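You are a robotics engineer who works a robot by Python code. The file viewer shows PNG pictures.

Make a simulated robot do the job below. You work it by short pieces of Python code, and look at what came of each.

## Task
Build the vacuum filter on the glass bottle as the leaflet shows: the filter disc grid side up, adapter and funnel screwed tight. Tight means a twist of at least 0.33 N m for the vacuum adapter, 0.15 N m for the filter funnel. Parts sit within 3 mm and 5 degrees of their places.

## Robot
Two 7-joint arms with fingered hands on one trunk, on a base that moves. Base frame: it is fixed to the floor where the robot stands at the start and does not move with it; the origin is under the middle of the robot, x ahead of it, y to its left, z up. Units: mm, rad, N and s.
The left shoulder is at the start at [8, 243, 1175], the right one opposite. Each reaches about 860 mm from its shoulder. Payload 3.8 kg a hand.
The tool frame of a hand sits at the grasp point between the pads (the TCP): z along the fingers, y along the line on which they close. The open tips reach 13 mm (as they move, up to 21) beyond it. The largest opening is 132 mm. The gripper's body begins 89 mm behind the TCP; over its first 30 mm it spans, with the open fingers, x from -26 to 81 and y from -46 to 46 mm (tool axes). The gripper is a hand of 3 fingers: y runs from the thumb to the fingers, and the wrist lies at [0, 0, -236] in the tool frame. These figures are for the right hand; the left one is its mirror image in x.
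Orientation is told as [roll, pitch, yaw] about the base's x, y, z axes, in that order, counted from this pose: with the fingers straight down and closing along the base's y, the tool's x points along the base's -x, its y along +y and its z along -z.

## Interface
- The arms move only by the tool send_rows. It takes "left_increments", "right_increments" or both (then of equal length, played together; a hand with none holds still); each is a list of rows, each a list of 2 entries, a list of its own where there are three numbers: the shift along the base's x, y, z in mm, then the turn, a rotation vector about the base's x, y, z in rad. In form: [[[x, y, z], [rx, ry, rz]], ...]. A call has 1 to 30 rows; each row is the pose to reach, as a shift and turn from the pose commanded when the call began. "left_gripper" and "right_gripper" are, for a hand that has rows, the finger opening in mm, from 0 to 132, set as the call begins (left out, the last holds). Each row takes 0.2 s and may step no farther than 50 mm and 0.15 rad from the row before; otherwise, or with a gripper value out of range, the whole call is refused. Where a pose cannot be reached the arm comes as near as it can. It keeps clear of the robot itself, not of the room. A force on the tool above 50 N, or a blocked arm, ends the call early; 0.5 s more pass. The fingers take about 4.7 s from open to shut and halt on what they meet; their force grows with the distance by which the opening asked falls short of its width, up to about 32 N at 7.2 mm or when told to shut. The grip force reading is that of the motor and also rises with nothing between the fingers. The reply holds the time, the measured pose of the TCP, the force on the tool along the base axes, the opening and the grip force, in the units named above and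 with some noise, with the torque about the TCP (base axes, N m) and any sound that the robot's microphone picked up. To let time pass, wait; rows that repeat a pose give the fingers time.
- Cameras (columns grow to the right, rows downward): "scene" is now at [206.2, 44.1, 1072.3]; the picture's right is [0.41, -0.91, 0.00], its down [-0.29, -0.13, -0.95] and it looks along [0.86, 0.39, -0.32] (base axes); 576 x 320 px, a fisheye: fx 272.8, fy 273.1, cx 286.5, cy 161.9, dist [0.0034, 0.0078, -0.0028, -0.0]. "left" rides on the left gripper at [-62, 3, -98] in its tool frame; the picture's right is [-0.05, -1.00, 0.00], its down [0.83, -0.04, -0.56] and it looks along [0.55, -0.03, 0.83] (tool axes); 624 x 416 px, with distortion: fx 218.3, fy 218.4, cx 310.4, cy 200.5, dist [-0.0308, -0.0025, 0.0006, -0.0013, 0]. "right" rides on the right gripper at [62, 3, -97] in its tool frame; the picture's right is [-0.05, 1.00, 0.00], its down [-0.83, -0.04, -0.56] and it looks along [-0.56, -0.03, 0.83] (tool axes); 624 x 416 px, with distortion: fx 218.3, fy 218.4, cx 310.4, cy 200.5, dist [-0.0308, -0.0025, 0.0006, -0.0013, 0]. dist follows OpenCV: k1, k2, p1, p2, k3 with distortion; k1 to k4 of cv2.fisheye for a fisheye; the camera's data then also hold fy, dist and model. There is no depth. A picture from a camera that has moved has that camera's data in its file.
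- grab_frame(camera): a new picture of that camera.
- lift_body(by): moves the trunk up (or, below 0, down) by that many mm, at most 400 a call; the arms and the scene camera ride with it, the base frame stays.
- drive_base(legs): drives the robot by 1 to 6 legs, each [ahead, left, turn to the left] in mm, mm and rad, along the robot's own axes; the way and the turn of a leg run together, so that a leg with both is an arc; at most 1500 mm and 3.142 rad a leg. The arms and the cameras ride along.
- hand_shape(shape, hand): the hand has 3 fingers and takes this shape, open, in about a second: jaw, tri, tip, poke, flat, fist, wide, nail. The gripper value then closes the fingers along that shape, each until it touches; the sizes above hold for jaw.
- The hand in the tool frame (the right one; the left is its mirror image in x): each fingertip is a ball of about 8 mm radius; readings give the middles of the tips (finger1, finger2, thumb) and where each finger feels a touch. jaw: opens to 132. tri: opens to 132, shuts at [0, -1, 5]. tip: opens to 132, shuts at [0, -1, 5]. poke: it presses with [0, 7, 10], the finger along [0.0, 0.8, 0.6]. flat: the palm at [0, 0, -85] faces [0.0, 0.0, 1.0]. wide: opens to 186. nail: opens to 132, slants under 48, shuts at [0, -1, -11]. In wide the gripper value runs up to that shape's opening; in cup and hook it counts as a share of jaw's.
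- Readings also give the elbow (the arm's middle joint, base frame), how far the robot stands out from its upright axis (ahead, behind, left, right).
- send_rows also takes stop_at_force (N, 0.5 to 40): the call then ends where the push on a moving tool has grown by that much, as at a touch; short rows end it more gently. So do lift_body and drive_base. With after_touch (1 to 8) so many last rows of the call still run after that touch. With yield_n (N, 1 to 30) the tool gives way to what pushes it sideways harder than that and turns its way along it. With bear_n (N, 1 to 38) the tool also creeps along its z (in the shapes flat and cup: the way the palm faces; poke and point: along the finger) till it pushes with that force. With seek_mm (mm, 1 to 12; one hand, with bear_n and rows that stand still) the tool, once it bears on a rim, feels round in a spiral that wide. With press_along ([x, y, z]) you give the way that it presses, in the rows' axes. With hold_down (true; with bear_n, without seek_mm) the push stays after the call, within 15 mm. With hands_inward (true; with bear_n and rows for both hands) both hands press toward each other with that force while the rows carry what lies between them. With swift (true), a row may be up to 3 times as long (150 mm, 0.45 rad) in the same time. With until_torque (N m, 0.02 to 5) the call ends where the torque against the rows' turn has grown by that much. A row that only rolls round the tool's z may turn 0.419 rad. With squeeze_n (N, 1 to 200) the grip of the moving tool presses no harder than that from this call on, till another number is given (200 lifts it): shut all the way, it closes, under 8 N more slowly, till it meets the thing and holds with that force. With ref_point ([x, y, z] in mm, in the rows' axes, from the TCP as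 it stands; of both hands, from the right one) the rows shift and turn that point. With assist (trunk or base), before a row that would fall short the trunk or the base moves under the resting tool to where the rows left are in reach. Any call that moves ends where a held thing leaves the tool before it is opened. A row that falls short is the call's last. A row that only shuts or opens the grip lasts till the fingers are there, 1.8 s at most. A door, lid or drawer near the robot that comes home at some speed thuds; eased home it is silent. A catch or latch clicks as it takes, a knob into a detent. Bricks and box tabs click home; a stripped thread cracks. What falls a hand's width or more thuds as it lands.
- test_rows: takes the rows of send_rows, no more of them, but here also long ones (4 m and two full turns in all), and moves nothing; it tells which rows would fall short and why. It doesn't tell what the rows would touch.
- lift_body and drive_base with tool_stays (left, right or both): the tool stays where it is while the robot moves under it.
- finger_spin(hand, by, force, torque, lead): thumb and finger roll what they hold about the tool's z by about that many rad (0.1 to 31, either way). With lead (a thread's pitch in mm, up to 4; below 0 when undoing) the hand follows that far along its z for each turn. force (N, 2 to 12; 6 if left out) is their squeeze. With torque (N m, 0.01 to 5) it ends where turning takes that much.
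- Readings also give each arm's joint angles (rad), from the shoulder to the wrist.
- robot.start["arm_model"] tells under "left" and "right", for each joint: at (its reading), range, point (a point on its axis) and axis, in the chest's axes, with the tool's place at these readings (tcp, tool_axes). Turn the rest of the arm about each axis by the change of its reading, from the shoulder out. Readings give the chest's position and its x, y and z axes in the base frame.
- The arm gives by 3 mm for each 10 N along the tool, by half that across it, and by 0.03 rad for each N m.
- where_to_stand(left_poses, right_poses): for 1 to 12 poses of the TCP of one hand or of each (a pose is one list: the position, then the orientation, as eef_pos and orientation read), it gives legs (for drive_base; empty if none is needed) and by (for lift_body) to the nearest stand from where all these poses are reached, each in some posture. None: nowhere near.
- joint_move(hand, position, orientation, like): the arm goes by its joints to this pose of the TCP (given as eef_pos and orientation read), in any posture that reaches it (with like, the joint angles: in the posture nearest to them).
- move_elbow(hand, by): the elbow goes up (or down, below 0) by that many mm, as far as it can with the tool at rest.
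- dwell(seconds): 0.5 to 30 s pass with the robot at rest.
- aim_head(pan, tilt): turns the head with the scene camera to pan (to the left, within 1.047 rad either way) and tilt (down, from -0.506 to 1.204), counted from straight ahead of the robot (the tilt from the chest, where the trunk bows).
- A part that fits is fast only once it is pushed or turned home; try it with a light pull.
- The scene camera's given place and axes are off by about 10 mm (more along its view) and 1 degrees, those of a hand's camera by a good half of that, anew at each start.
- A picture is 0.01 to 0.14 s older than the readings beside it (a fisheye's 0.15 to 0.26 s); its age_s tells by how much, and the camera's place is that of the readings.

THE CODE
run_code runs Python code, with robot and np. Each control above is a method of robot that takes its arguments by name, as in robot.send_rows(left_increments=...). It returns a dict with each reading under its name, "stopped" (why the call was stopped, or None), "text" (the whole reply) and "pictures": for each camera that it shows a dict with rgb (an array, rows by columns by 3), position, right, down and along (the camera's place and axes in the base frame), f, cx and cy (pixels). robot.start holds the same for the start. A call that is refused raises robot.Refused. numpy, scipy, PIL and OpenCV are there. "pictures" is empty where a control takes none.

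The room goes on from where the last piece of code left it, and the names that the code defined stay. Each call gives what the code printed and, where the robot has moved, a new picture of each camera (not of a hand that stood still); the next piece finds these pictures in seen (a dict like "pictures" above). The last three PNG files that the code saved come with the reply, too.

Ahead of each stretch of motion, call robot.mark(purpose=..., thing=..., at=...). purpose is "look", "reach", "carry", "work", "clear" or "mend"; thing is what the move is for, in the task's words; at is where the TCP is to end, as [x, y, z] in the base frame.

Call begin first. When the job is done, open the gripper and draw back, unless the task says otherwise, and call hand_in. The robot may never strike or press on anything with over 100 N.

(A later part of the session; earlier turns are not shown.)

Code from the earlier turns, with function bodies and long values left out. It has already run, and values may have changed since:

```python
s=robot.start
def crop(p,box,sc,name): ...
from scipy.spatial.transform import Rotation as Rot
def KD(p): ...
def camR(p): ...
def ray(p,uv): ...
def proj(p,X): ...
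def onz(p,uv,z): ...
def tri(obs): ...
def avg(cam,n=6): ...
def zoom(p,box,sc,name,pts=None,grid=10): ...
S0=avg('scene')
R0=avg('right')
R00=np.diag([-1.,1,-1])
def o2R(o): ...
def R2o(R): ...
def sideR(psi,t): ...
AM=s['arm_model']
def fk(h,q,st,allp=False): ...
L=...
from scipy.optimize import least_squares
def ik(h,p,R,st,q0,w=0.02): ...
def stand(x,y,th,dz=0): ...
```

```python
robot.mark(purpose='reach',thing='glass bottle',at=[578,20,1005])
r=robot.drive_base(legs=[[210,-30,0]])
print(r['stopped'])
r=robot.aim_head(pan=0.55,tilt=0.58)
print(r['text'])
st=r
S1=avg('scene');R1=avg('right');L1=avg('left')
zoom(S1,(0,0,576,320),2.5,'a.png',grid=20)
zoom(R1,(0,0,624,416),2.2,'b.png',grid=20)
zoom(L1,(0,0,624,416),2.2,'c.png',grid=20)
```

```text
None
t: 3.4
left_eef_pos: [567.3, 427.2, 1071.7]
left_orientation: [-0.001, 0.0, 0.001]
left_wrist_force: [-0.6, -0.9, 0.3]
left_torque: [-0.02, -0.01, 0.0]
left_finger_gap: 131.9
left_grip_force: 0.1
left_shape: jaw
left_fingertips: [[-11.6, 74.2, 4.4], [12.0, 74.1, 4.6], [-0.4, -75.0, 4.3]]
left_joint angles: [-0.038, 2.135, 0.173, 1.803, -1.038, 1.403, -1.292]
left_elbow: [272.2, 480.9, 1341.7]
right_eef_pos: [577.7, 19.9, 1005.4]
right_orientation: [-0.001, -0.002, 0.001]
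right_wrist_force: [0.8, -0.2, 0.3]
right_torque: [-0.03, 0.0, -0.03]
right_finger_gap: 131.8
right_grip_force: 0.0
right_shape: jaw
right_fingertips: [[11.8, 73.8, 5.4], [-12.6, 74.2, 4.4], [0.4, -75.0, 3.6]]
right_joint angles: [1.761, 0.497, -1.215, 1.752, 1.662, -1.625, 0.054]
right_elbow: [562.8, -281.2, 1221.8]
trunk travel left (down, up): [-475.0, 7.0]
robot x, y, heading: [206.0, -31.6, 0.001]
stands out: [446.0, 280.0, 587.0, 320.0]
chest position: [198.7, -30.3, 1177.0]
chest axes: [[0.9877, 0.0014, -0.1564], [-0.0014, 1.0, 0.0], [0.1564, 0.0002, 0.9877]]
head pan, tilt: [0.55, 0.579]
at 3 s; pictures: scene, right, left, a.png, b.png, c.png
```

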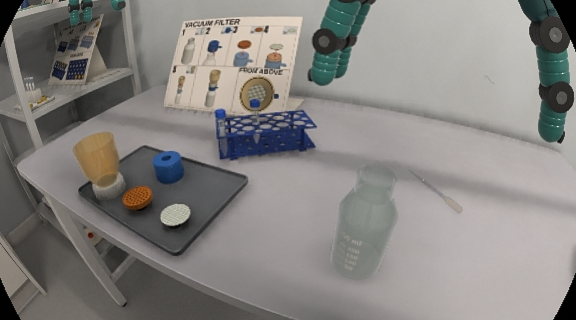

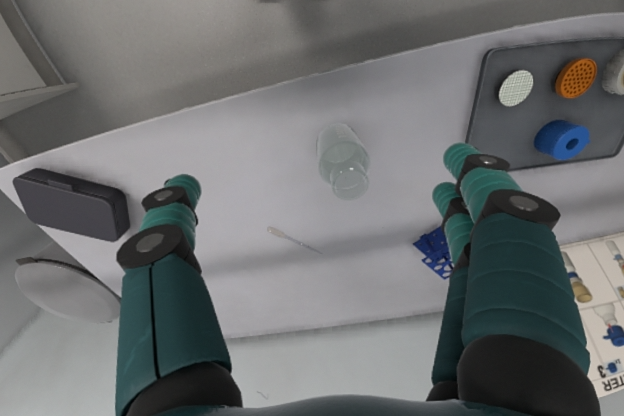

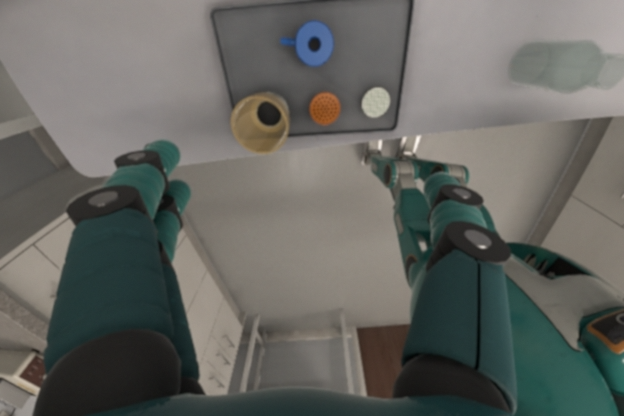

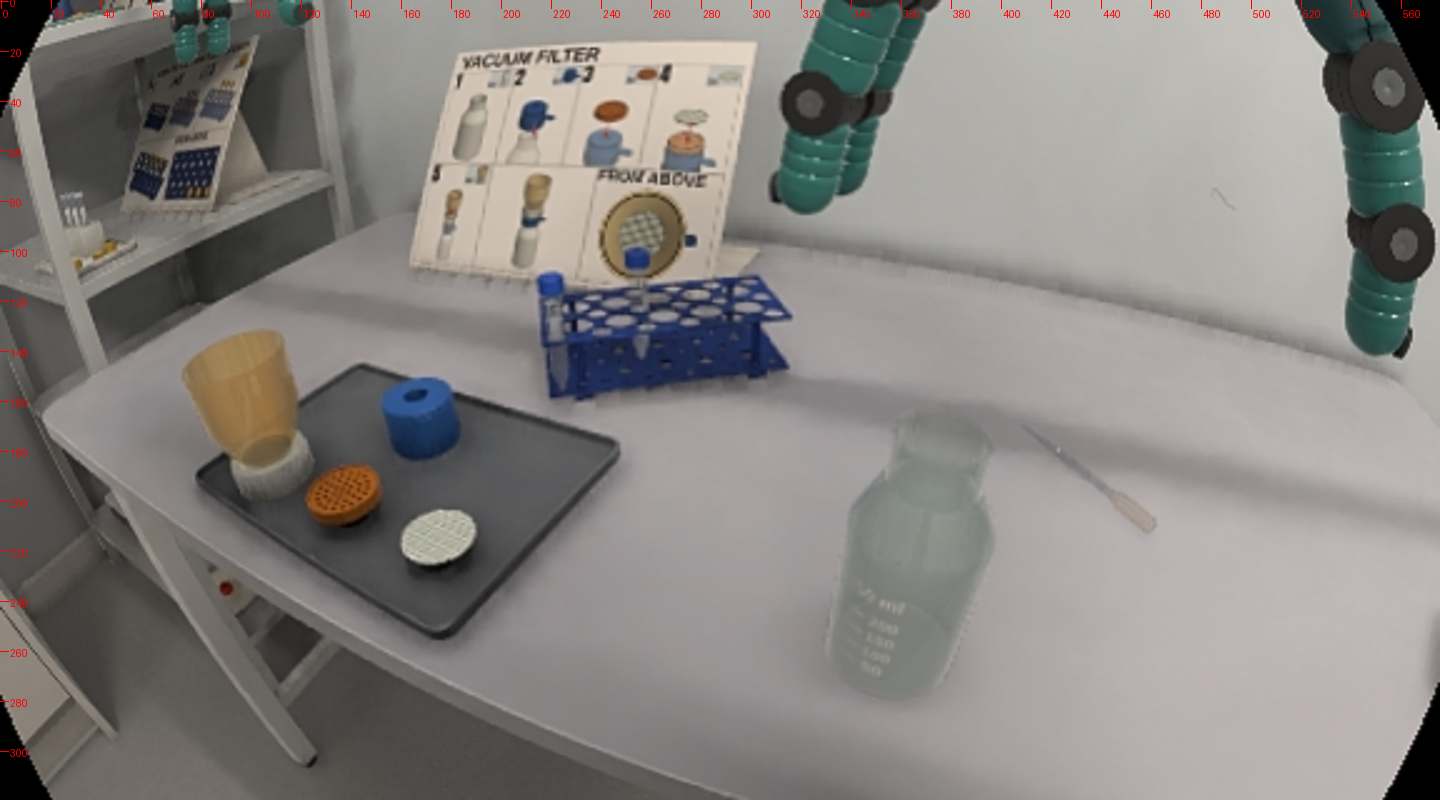

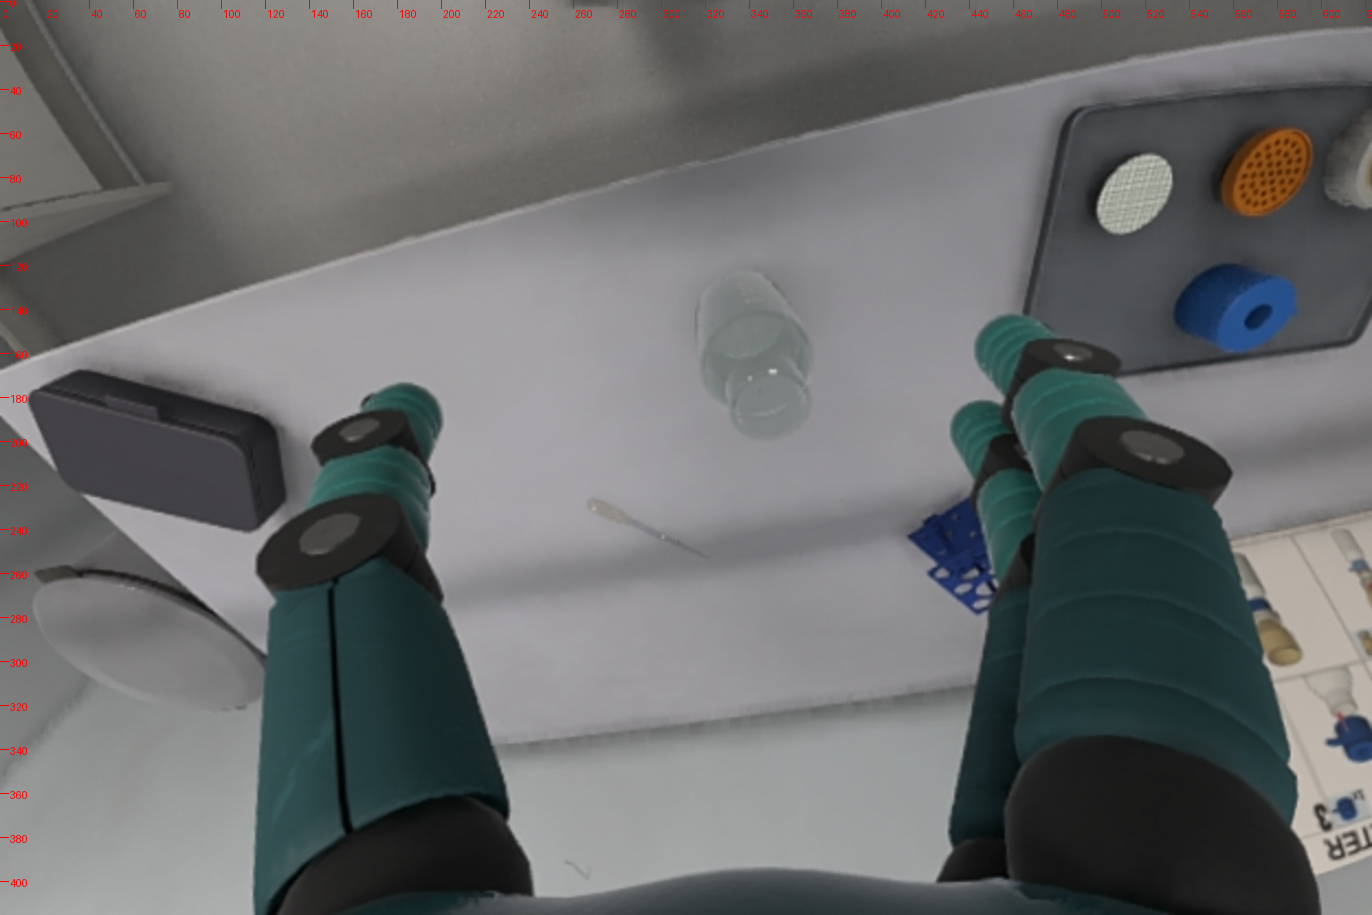

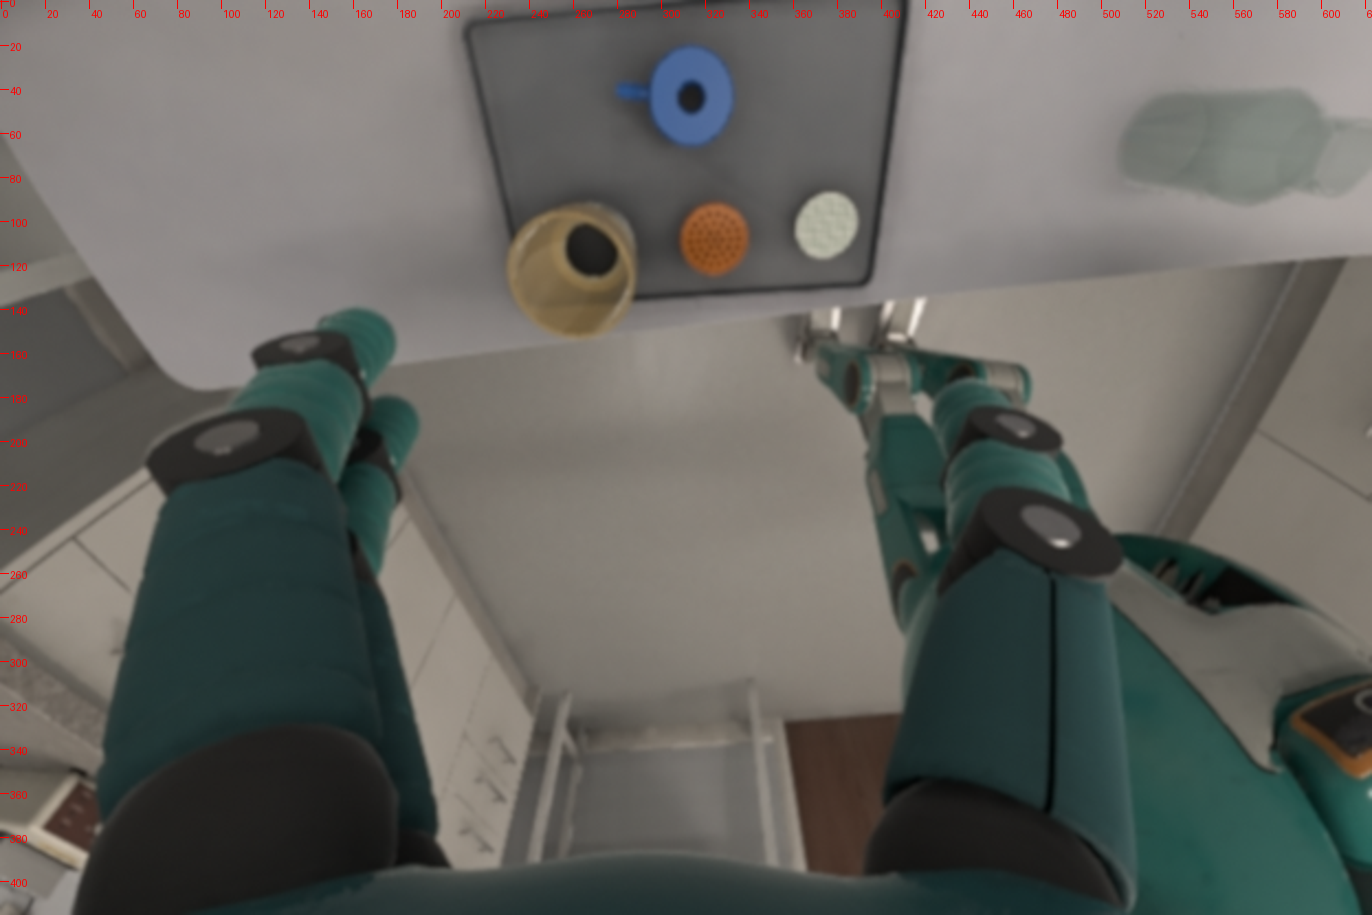

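```python
zoom(S1,(160,10,310,120),9,'a.png')
zoom(S1,(65,125,255,260),7,'b.png')
zoom(R1,(464,30,624,180),7,'c.png')
for p in (S1,R1,L1): print(p['position'],p['along'])
```

```text
[ 403.6   23.3 1045.3] [ 0.712  0.439 -0.548]
[ 514.7   23.5 1102.5] [ 0.556 -0.029 -0.831]
[ 629.   429.2 1168.2] [-0.554 -0.028 -0.832]
at 3 s; pictures: a.png, b.png, c.png
```

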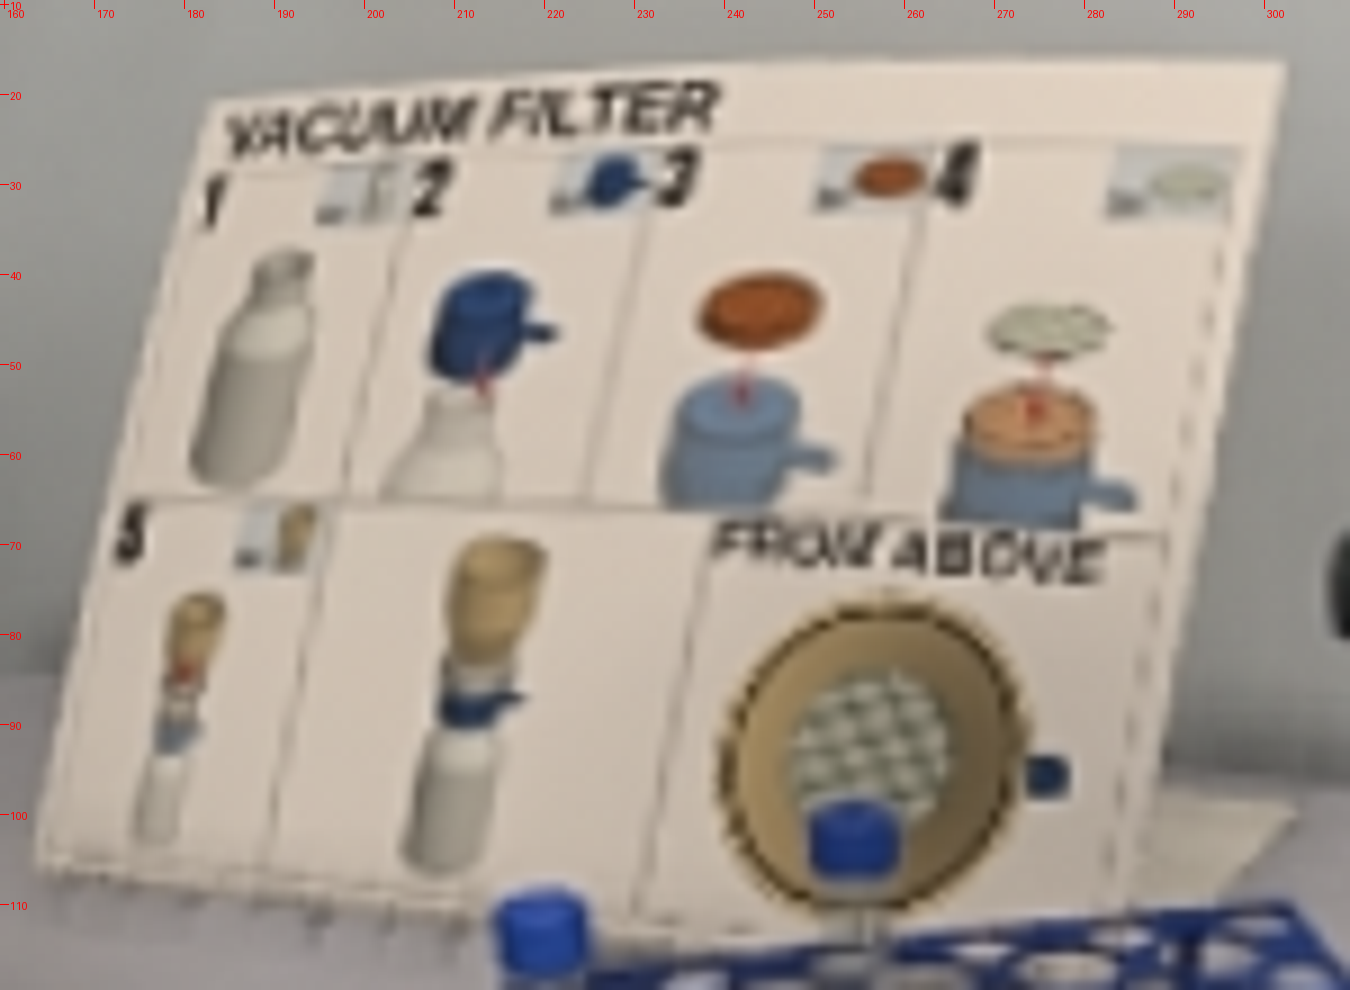

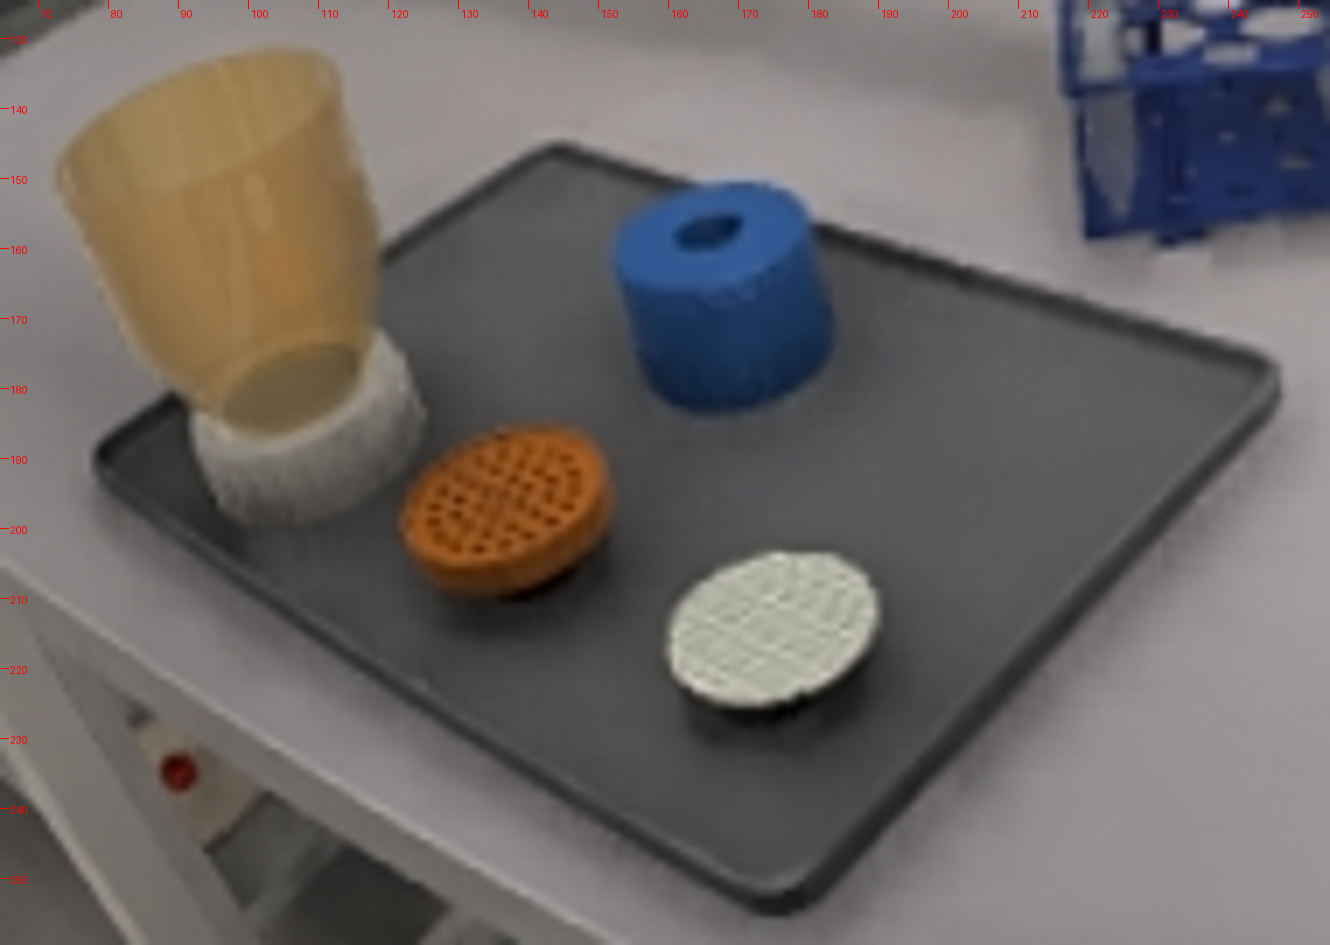

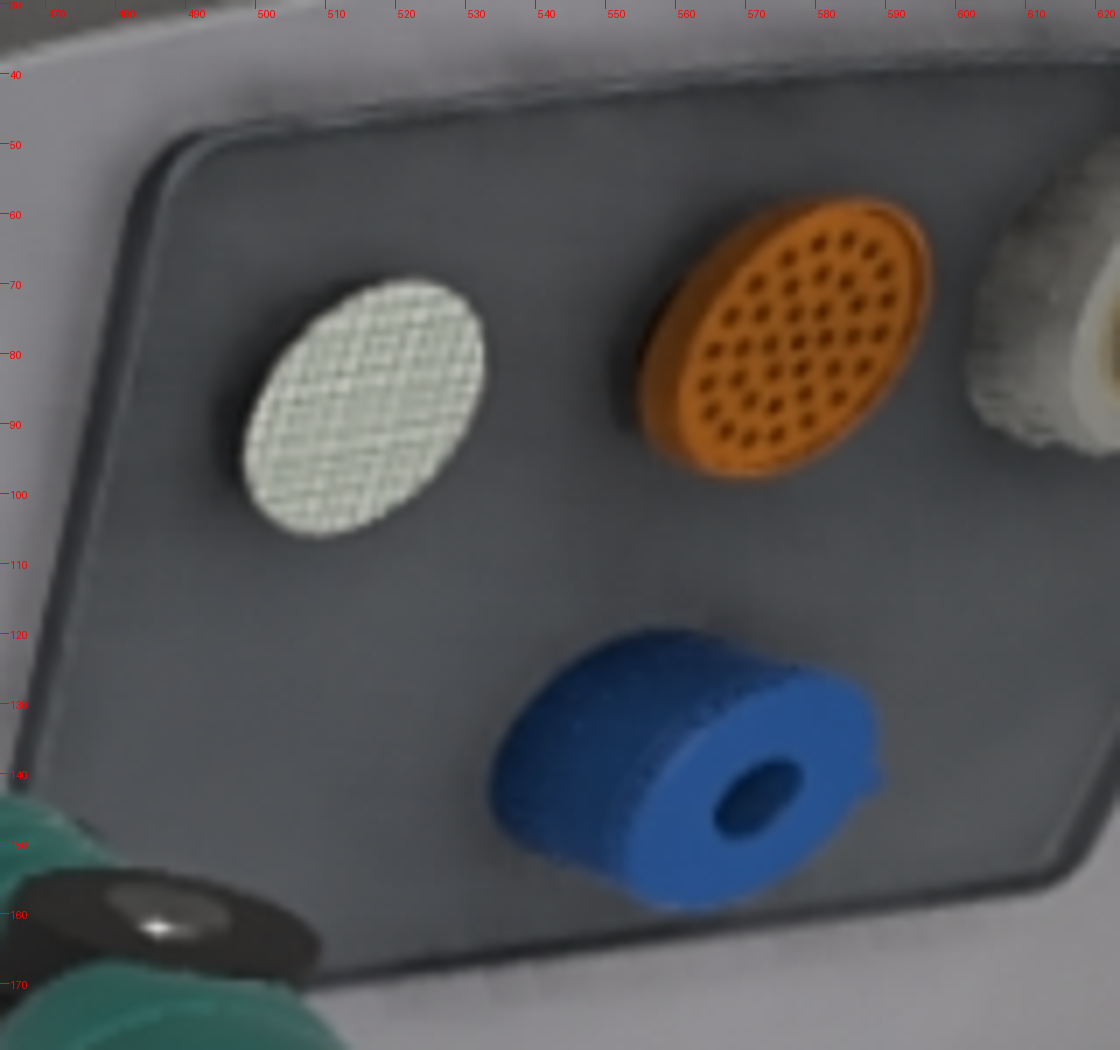

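```python
zoom(S1,(315,150,475,290),7,'a.png')
zoom(R1,(260,110,400,260),7,'b.png')
zoom(L1,(200,0,420,160),6,'c.png')
```

```text
at 3 s; pictures: a.png, b.png, c.png
```

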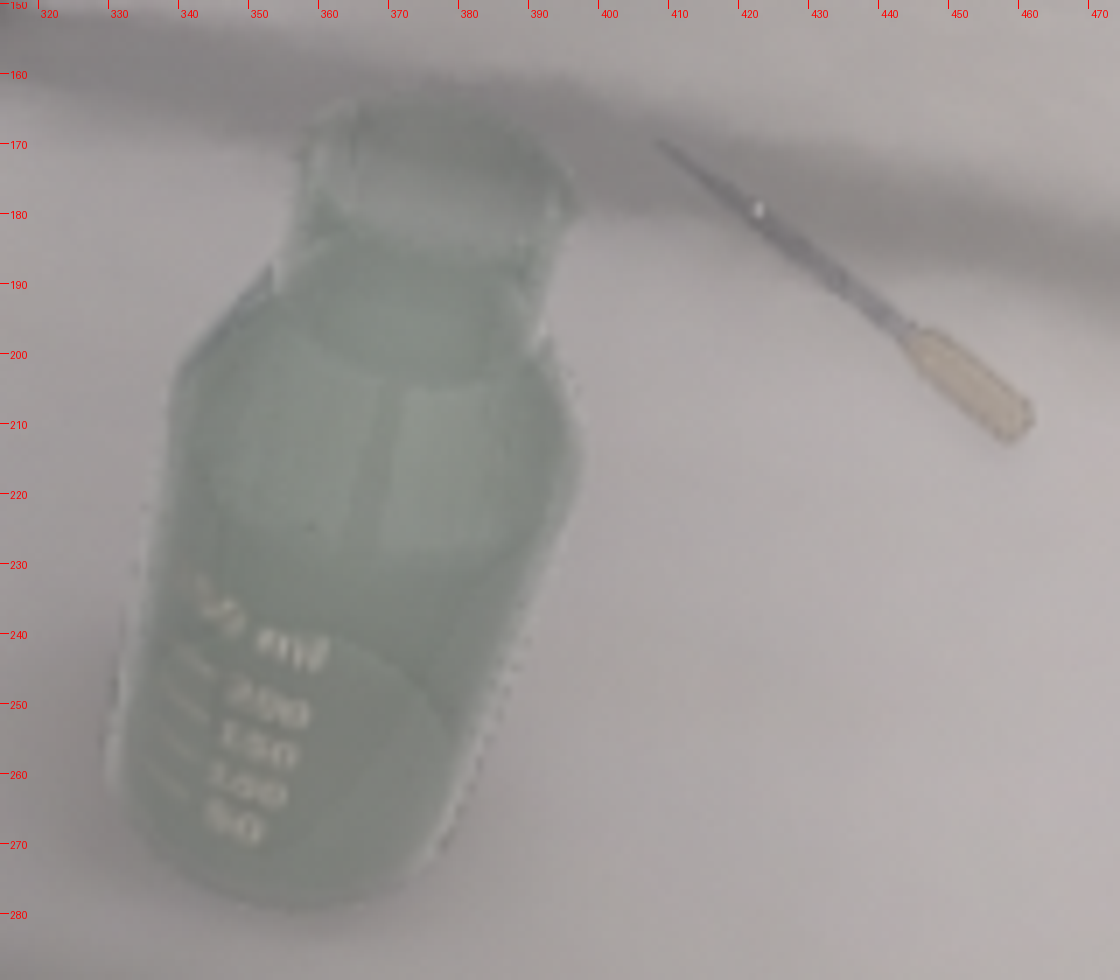

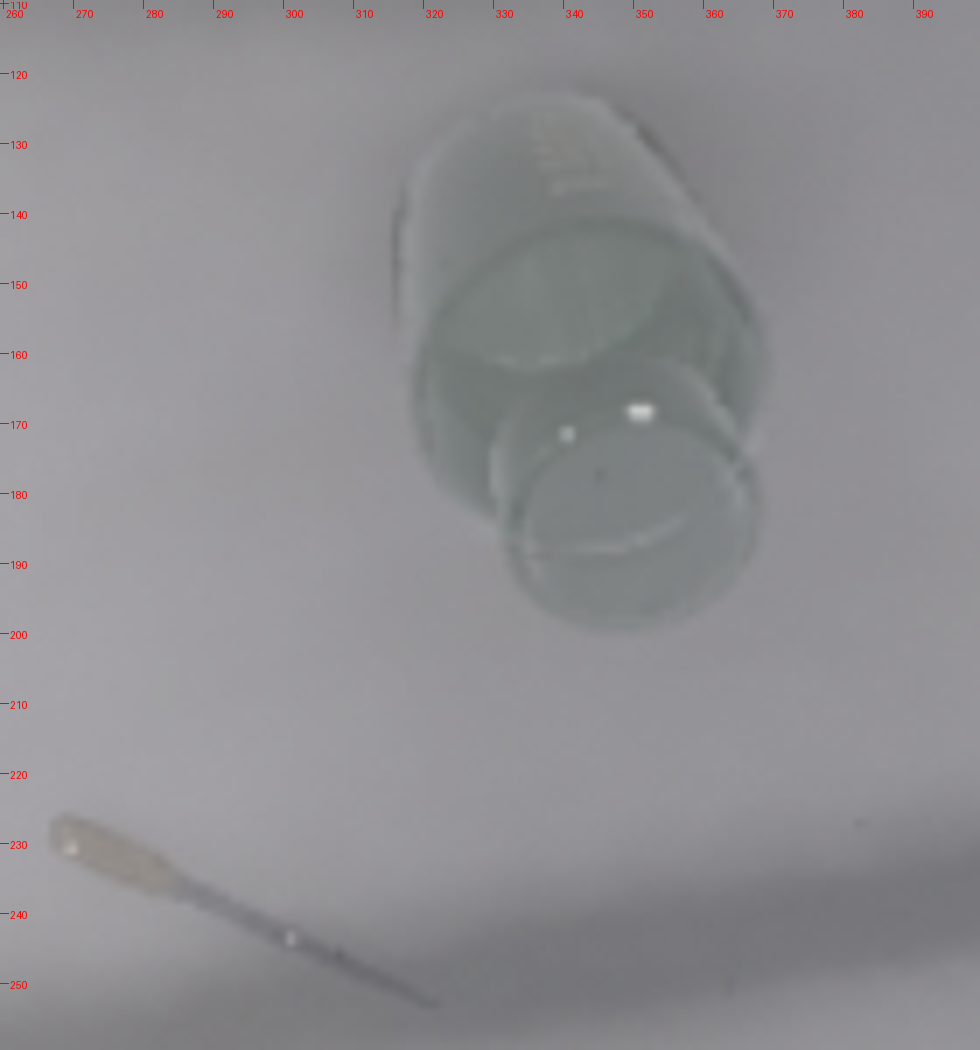

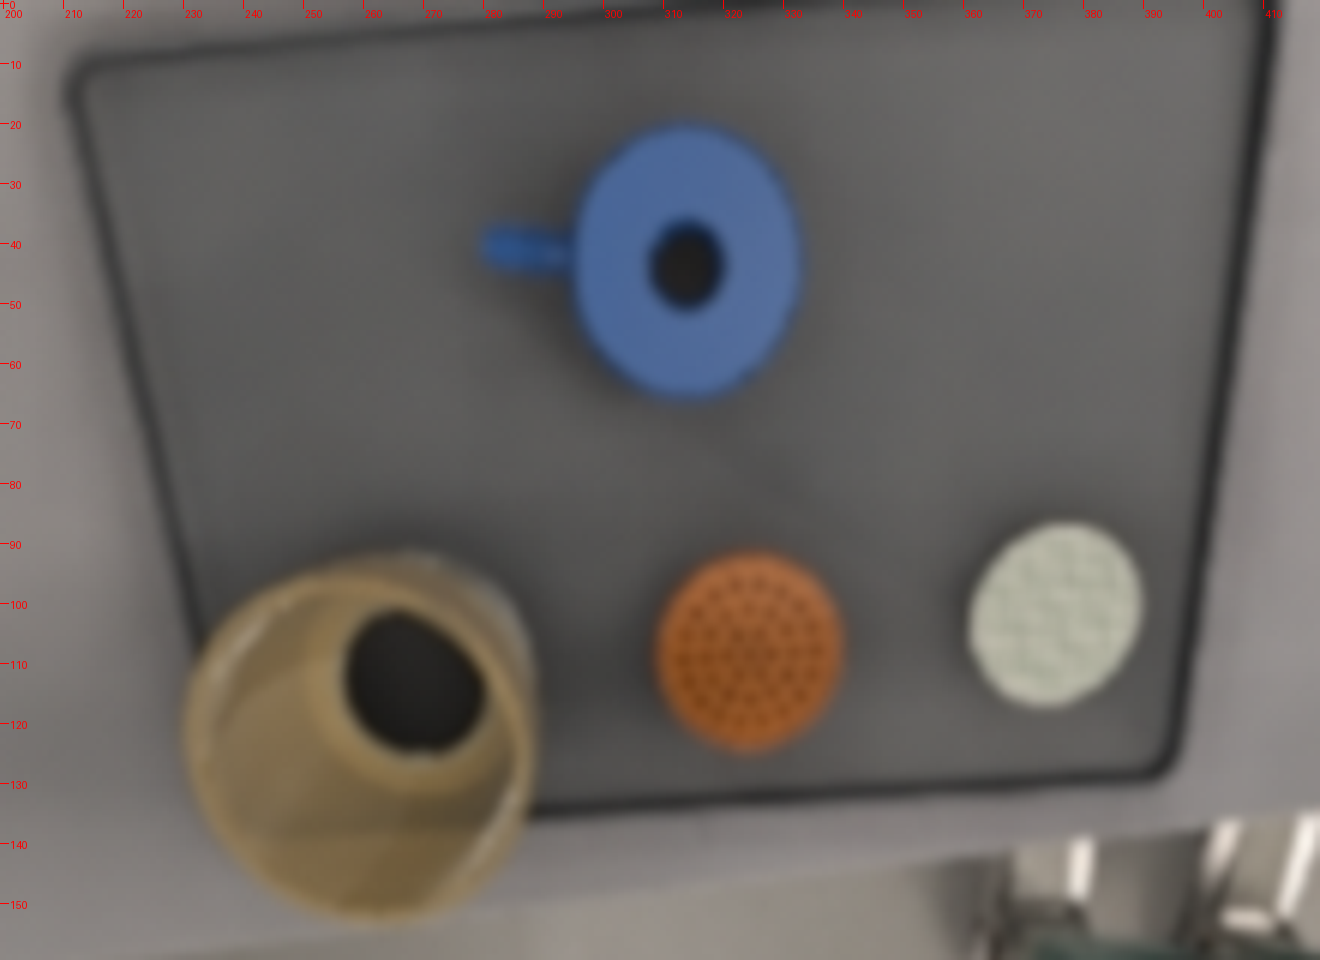

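```python
PICS={'S0':(S0,'scene',0),'R0':(R0,'right',0),'S1':(S1,'scene',1),'R1':(R1,'right',1),'L1':(L1,'left',1)}
OBS=[]
def add(pic,**kw):
    for k,v in kw.items(): OBS.append((pic,k,np.array(v[:2],float),v[2] if len(v)>2 else 0.4))
add('S0',ad=(209.0,204.2),sup=(192.7,232.6),disc=(231.6,243.0),fun=(150,189,.7),bot=(381.3,192.5,.6),pb=(436.5,223,.7),tfr=(276,217,1),tnr=(241,269,1),tfl=(176,198.5,1),tnl=(126.5,232,1))
add('R0',bot=(325,293.3,.6),pb=(268.2,288,.7),pt=(312,303.5,1),fun=(595,219,1.5),tfr=(418,255,1),tnr=(428,183,1),tnl=(586,163,1))
add('S1',ad=(165.7,157.6),sup=(136.5,195.5),disc=(175,214.1),fun=(92.3,142.2,.7),bot=(377,175,1),pb=(460.5,211.3,.7),pt=(408,169.5,.7),tfr=(246.5,177,1),tnr=(175,253,1),tfl=(144,145,1),tnl=(78,189,1))
add('R1',ad=(571.9,143.6),sup=(577.6,78.4),disc=(515.5,87.8),bot=(349.6,183.5),pb=(267,228.3,.7),pt=(322,253,.7),tnr=(486,51,1),tfl=(616,155,1))
add('L1',ad=(314,43.5),sup=(324.3,108.5),disc=(375.2,102.3),fun=(259,125,.7),tnr=(394,127.5,1),tfl=(212,11,1))
CAL={c:np.zeros(6) for c in ['scene','left','right']}
def corr(p,d,e=None):
    q=dict(p);R=camR(p);q['position']=p['position']+R@d[:3];R=R@Rot.from_rotvec(d[3:]).as_matrix()
    if e is not None:
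        q['position']=q['position']+e[:3];R=Rot.from_rotvec(e[3:]).as_matrix()@R
    q['right'],q['down'],q['along']=R.T;return q
KNOWN={}
def BA(verbose=True):
    global PTS,CP
    names=sorted({o[1] for o in OBS});pn=list(PICS);cams=['scene','left','right']
    X0=[KNOWN[n][0] if n in KNOWN else tri([(PICS[o[0]][0],o[2]) for o in OBS if o[1]==n])[0] for n in names]
    sg={'scene':[6,6,10,.012,.012,.012],'left':[3.5,3.5,6,.007,.007,.007],'right':[3.5,3.5,6,.007,.007,.007]}
    def un(x):
        c={k:x[6*i:6*i+6] for i,k in enumerate(cams)};b=x[18:21];e={k:x[21+6*i:27+6*i] for i,k in enumerate(pn)}
        P=dict(zip(names,x[21+6*len(pn):].reshape(-1,3)))
        cp={k:corr(PICS[k][0],c[PICS[k][1]],e[k]+(np.r_[b[0],b[1],0,0,0,b[2]] if PICS[k][2]==0 else 0)) for k in pn}
        return c,b,e,P,cp
    def f(x):
        c,b,e,P,cp=un(x)
        r=[(proj(cp[o[0]],P[o[1]])-o[2])/o[3] for o in OBS]
        r+=[c[k]/sg[k] for k in cams]+[b/[3,3,.004]]+[e[k]/[.6,.6,.6,.0015,.0015,.0015] for k in pn]+[(P[n]-KNOWN[n][0])/KNOWN[n][1] for n in names if n in KNOWN]
        return np.concatenate(r)
    r=least_squares(f,np.r_[np.zeros(21+6*len(pn)),np.ravel(X0)],x_scale='jac',loss='soft_l1',f_scale=2)
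    c,b,e,P,cp=un(r.x);CAL.update(c);PTS=P;CP=cp
    sd=np.sqrt(np.diag(np.linalg.inv(r.jac.T@r.jac)))
    print('cost',r.cost,'base',b);[print(k,c[k],sd[6*i:6*i+6]) for i,k in enumerate(cams)]
    for i,n in enumerate(names): print(n,P[n].round(1),sd[21+6*len(pn):].reshape(-1,3)[i].round(1),[(o[0],list((proj(cp[o[0]],P[n])-o[2]).round(1).tolist())) for o in OBS if o[1]==n] if verbose else '')
BA()
```

```text
cost 10.690045221142578 base [-0.383  0.753  0.   ]
scene [-1.773 -0.548  9.535  0.004  0.018 -0.002] [3.262 3.477 3.504 0.006 0.006 0.006]
left [-0.176  2.775  1.87  -0.003  0.001  0.001] [3.133 3.226 4.183 0.006 0.006 0.006]
right [-1.226  2.248  3.307 -0.     0.003 -0.   ] [2.827 2.904 3.555 0.005 0.005 0.005]
ad [641.5 424.7 787.3] [3.6 3.7 4.9] [('S0', [0.1, 0.1]), ('S1', [0.0, -0.2]), ('R1', [-0.1, -0.0]), ('L1', [-0.1, 0.1])]
bot [641.4  60.4 886.2] [3.5 2.9 4.4] [('S0', [0.1, -0.3]), ('R0', [-0.4, -0.2]), ('S1', [-1.2, 0.1]), ('R1', [-0.0, 0.1])]
disc [564.6 313.7 764.2] [3.2 3.2 4.8] [('S0', [-0.1, -0.1]), ('S1', [-0.3, -0.1]), ('R1', [-0.2, 0.1]), ('L1', [0.1, 0.0])]
fun [538.2 498.4 850.4] [3.3 4.1 4.7] [('S0', [-0.1, 0.2]), ('R0', [-0.7, 0.6]), ('S1', [0.3, -0.1]), ('L1', [-0.2, 0.3])]
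pb [818.4 -84.1 751.4] [7.2 4.4 7.2] [('S0', [-0.1, 0.1]), ('R0', [-0.1, 0.0]), ('S1', [-0.0, -0.1]), ('R1', [-0.0, -0.0])]
pt [899.5  31.  751. ] [10.6  3.7  8.8] [('R0', [0.7, 0.1]), ('S1', [0.5, 0.2]), ('R1', [0.3, -0.0])]
sup [550.7 400.9 768.7] [3.3 3.6 4.9] [('S0', [-0.2, 0.0]), ('S1', [0.2, -0.0]), ('R1', [0.1, -0.2]), ('L1', [0.2, -0.3])]
tfl [677.5 576.9 753. ] [4.3 5.6 6.3] [('S0', [-0.2, -0.3]), ('S1', [-0.6, -0.1]), ('R1', [-0.3, -0.2]), ('L1', [0.1, -0.2])]
tfr [710.  287.  753.8] [8.8 6.2 8.4] [('S0', [0.3, -0.0]), ('R0', [0.5, 0.2]), ('S1', [0.1, 0.3])]
tnl [486.3 554.1 753.8] [4.7 9.5 7.5] [('S0', [0.0, -0.1]), ('R0', [0.1, 0.1]), ('S1', [0.1, 0.3])]
tnr [519.3 264.8 750.1] [3.2 3.3 5.1] [('S0', [0.5, 0.6]), ('R0', [1.1, 0.7]), ('S1', [1.6, 1.0]), ('R1', [1.0, 0.2]), ('L1', [-0.2, 0.6])]
at 3 s; pictures: none, as the robot has not moved
```

```python
def circ(c,r,z=None,n=48):
    a=np.linspace(0,2*np.pi,n,endpoint=False);c=np.array(c,float)
    return np.c_[c[0]+r*np.cos(a),c[1]+r*np.sin(a),np.full(n,c[2] if z is None else z)]
def model():
    P=PTS
    return np.vstack([circ(P['ad'],27),circ(P['ad'],9),circ(P['ad'],27,P['ad'][2]-41),circ(P['sup'],26),circ(P['sup'],26,P['sup'][2]-8),circ(P['disc'],23.5),circ(P['fun'],38),circ(P['fun'],31,P['fun'][2]-104),circ(P['fun'],31,P['fun'][2]-84),circ(P['bot'],21.5),circ(P['bot'],21.5,P['bot'][2]-22),circ(P['bot'],35,P['bot'][2]-142),circ(P['bot'],35,P['bot'][2]-50)])
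zoom(CP['S1'],(65,125,255,260),7,'a.png',model())
zoom(CP['R1'],(300,30,624,210),4.5,'b.png',model())
zoom(CP['S1'],(315,150,475,290),7,'c.png',model())
print(onz(CP['L1'],(280,40.5),770)-PTS['ad'], onz(CP['L1'],[(285,37),(285,45)],770))
print(tri([(CP['L1'],(280,40.5)),(CP['S0'],(195,206.3)),(CP['R1'],(587.5,140.5))]))
```

```text
[  2.064  50.494 -17.273] [[648.281 467.73  770.   ]
 [638.277 467.816 770.   ]]
(array([643.973, 474.81 , 768.782]), [array([ 0.4, -0.2]), array([-0.4, -0. ]), array([-0.2,  0.1])])
at 3 s; pictures: a.png, b.png, c.png
```

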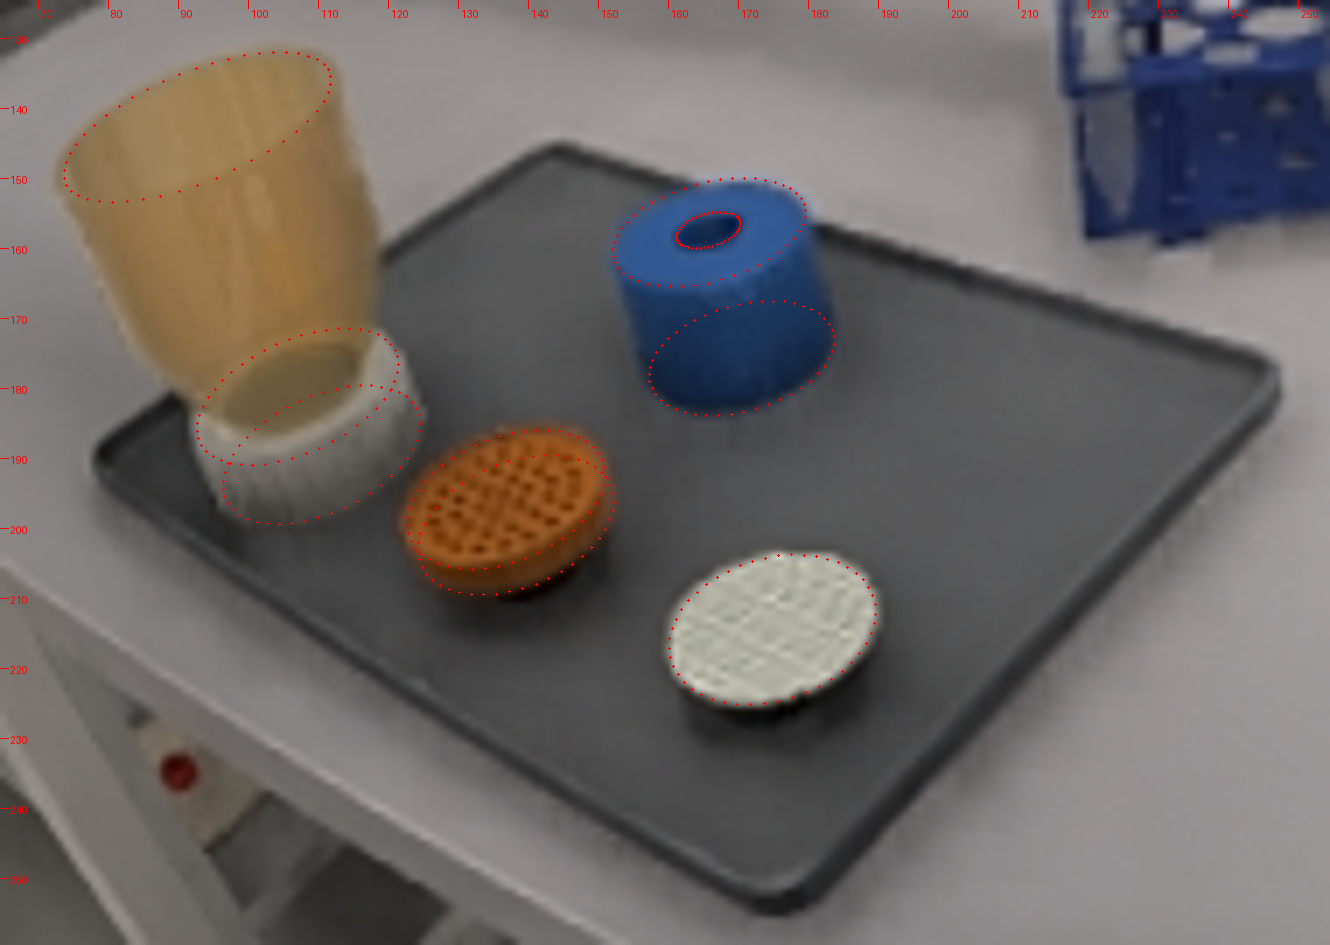

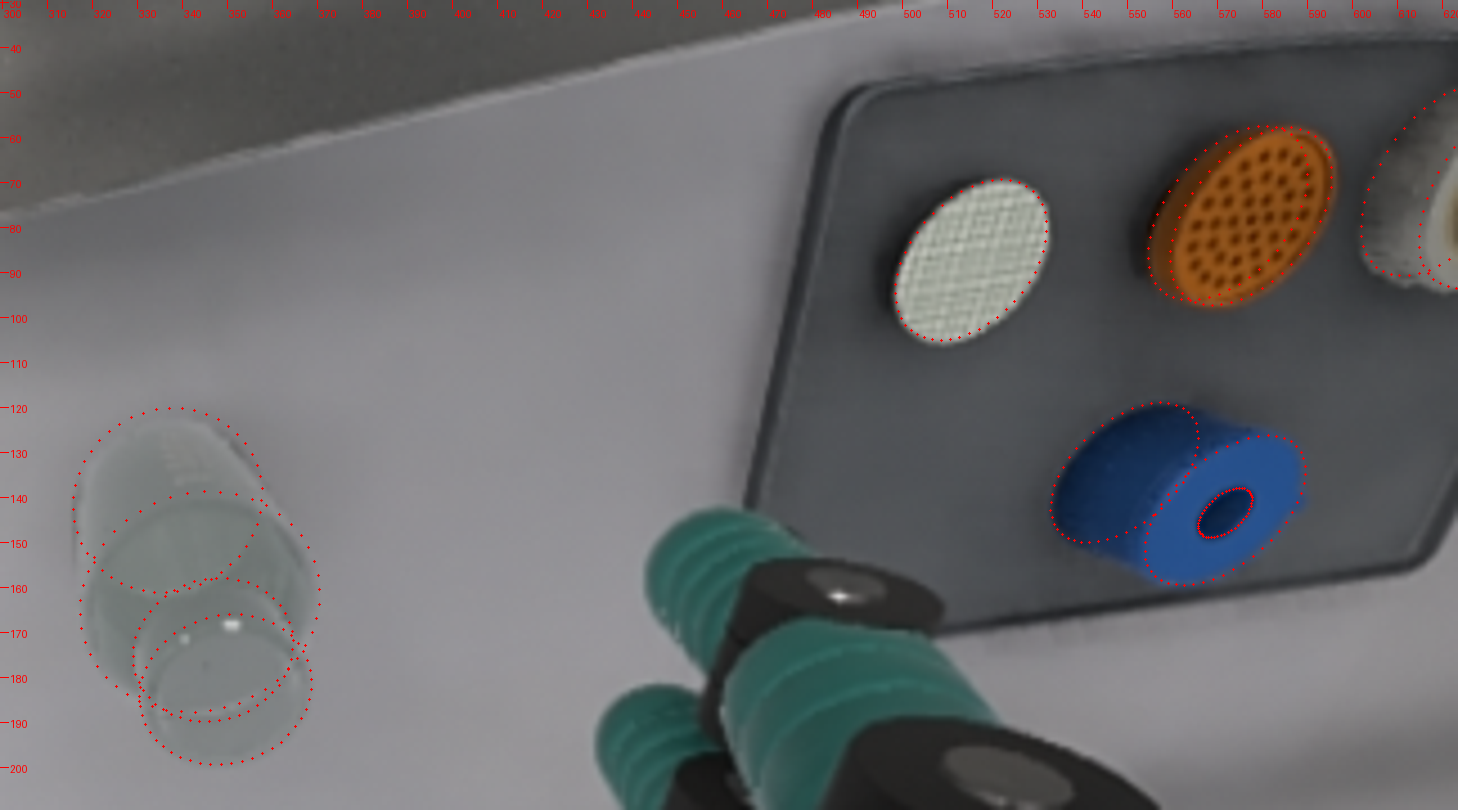

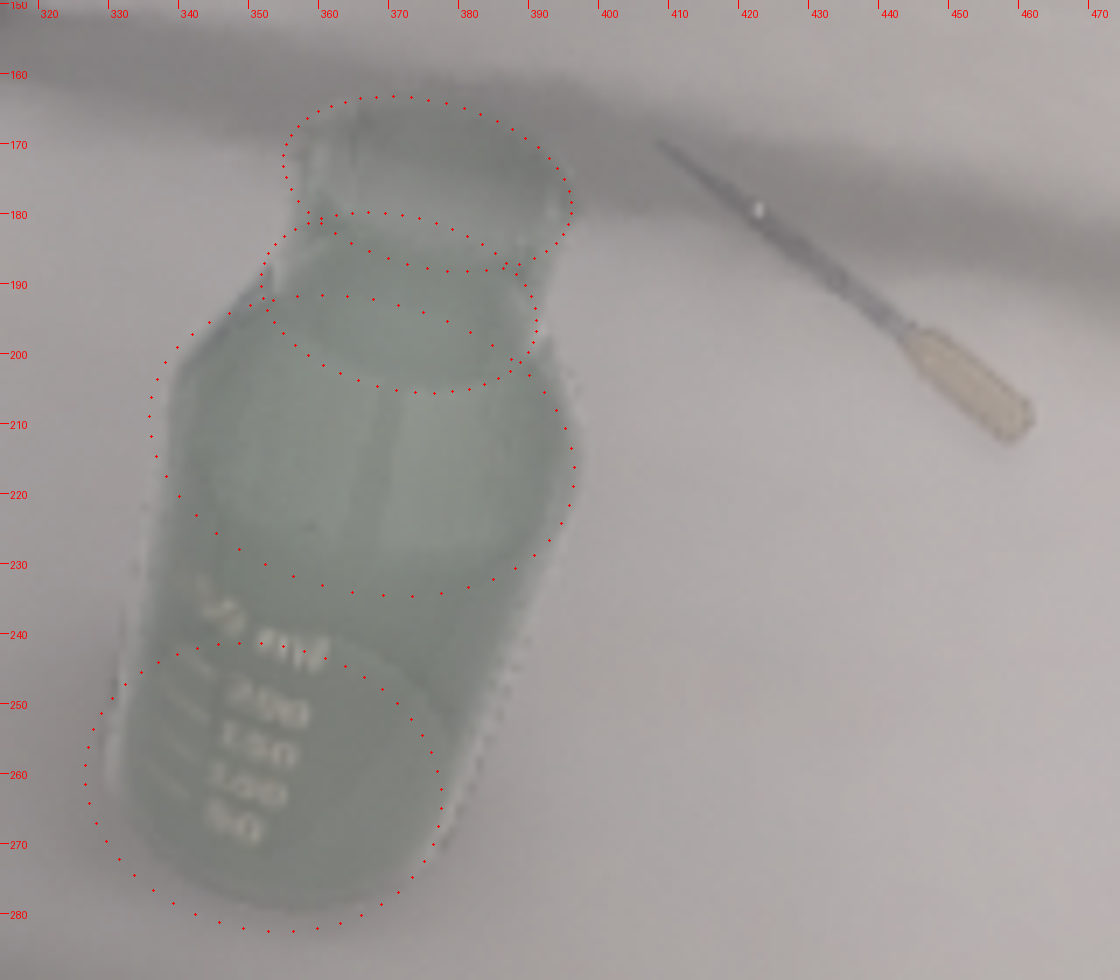

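```python
def pose(h,r=None):
    r=r or st; return np.array(r[h+'_eef_pos'],float),o2R(r[h+'_orientation'])
def downR(yaw): return o2R([0,0,yaw])
def rows_from(h,poses,base=None):
    p0,R0_=base or pose(h); out=[];prev=np.zeros(3)
    for p,R in poses:
        v=Rot.from_matrix(R@R0_.T).as_rotvec();a=np.linalg.norm(v)
        if a>1e-6:
            c=[v/a*(a+2*np.pi*k) for k in (-1,0,1)];v=min(c,key=lambda w:np.linalg.norm(w-prev))
        prev=v;out.append([(np.array(p)-p0).tolist(),v.tolist()])
    return out
def ease(n,a=0.25):
    t=(np.arange(n)+.5)/n;v=np.minimum(1,np.minimum(t,1-t)/a);return np.cumsum(v)/v.sum()
def line(h,p1,R1_,n,via=None):
    p0,R0_=pose(h);v=Rot.from_matrix(R1_@R0_.T).as_rotvec();u=ease(n)
    C=np.array([p0]+list(via or [])+[p1],float)
    from math import comb
    tt=np.linspace(0,1,400);m=len(C)-1;B=sum(comb(m,i)*(tt**i*(1-tt)**(m-i))[:,None]*C[i] for i in range(m+1))
    S=np.r_[0,np.cumsum(np.linalg.norm(np.diff(B,axis=0),axis=1))]+tt*1e-6
    return [(np.array([np.interp(k*S[-1],S,B[:,j]) for j in range(3)]),Rot.from_rotvec(v*k).as_matrix()@R0_) for k in u]
def brief(r,hs=('left','right')):
    print('stopped:',r['stopped'],'t',r['t'])
    skip=('trunk','robot x','stands','chest','head','t:')
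    for l in r['text'].split('\n'):
        if l.startswith(skip) or any(l.startswith(h) for h in ('left','right') if h not in hs) or '_shape' in l or '_elbow' in l: continue
        print('  ',l)
def send(**kw):
    global st
    st=robot.send_rows(**kw);return st
RB=sideR(0.9,0.1);BG=np.array([642.,60,800]);PRE=BG-85*RB[:,2]
q0=np.array(st['right_joint angles'])
q1,e,er=ik('right',PRE,RB,st,np.array([0.1,0.35,-0.6,1.7,1.0,-0.3,0.7]));print(q1,e,er)
q2,e,er=ik('right',BG,RB,st,q1);print(q2,e,er)
N=24
PR=line('right',PRE,RB,N,via=[[575,-40,930]])
q=q0
for i,(p,R) in enumerate(PR):
    q,e,er=ik('right',p,R,st,q0+(q1-q0)*ease(N)[i]);P=fk('right',q,st,True)[2]
    if i%2: print(p.round(),q.round(2),round(e,1),'elb',P[3].round(),'wr',P[5].round(), 'js',fk('right',q0+(q1-q0)*ease(N)[i],st)[0].round())
PL=line('left',[641.5,424.7,870],downR(1.52),N)
print(robot.test_rows(left_increments=rows_from('left',PL),right_increments=rows_from('right',PR))['text'])
```

```text
[ 0.148  0.504 -0.776  1.875  1.137 -0.047  0.77 ] 0.017539491350910014 0.0009774121457392477
[ 0.294  0.287 -0.763  1.637  1.099 -0.087  0.759] 0.006055789874106544 0.00014706155518225838
[ 578.   18. 1002.] [ 1.74  0.52 -1.2   1.77  1.66 -1.61  0.08] 0.0 elb [ 564. -287. 1217.] wr [ 580.   11. 1239.] js [576.  24. 996.]
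[577.  11. 993.] [ 1.66  0.58 -1.16  1.82  1.65 -1.55  0.14] 0.0 elb [ 562. -314. 1198.] wr [ 588.  -17. 1227.] js [571.  40. 975.]
[577.   1. 976.] [ 1.51  0.67 -1.1   1.9   1.62 -1.44  0.24] 0.0 elb [ 552. -357. 1163.] wr [ 597.  -64. 1203.] js [564.  65. 946.]
[578.  -8. 955.] [ 1.32  0.77 -1.02  1.98  1.57 -1.28  0.34] 0.0 elb [ 528. -402. 1120.] wr [ 599. -115. 1165.] js [557.  90. 920.]
[578. -14. 933.] [ 1.12  0.83 -0.94  2.04  1.51 -1.11  0.43] 0.0 elb [ 493. -439. 1076.] wr [ 592. -160. 1118.] js [557. 108. 902.]
[580. -17. 910.] [ 0.9   0.86 -0.88  2.07  1.44 -0.92  0.51] 0.0 elb [ 451. -464. 1034.] wr [ 577. -195. 1067.] js [562. 115. 887.]
[581. -18. 888.] [ 0.69  0.85 -0.82  2.08  1.35 -0.73  0.58] 0.0 elb [ 404. -476.  993.] wr [ 553. -218. 1012.] js [571. 110. 873.]
[583. -17. 865.] [ 0.49  0.79 -0.78  2.06  1.26 -0.54  0.65] 0.0 elb [ 354. -472.  953.] wr [ 525. -227.  956.] js [582.  93. 858.]
[586. -14. 842.] [ 0.32  0.68 -0.76  2.01  1.19 -0.36  0.7 ] 0.0 elb [ 304. -454.  917.] wr [ 492. -222.  903.] js [590.  62. 840.]
[588. -10. 823.] [ 0.21  0.58 -0.76  1.94  1.16 -0.19  0.73] 0.0 elb [ 267. -431.  894.] wr [ 465. -208.  862.] js [592.  27. 823.]
[589.  -7. 812.] [ 0.16  0.53 -0.77  1.89  1.15 -0.08  0.76] 0.0 elb [ 250. -415.  884.] wr [ 449. -195.  839.] js [591.   2. 812.]
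[589.  -6. 808.] [ 0.15  0.51 -0.78  1.87  1.14 -0.04  0.77] 0.0 elb [ 245. -409.  881.] wr [ 443. -190.  832.] js [589.  -6. 808.]
every row is in reach
left fingertips at the last pose, as now bent (base frame): [[568.0, 440.0, 865.0], [567.0, 416.0, 865.0], [716.0, 420.0, 866.0]]
right fingertips at the last pose, as now bent (base frame): [[650.0, -48.0, 820.0], [649.0, -50.0, 796.0], [532.0, 43.0, 808.0]]
at 3 s; pictures: scene
```

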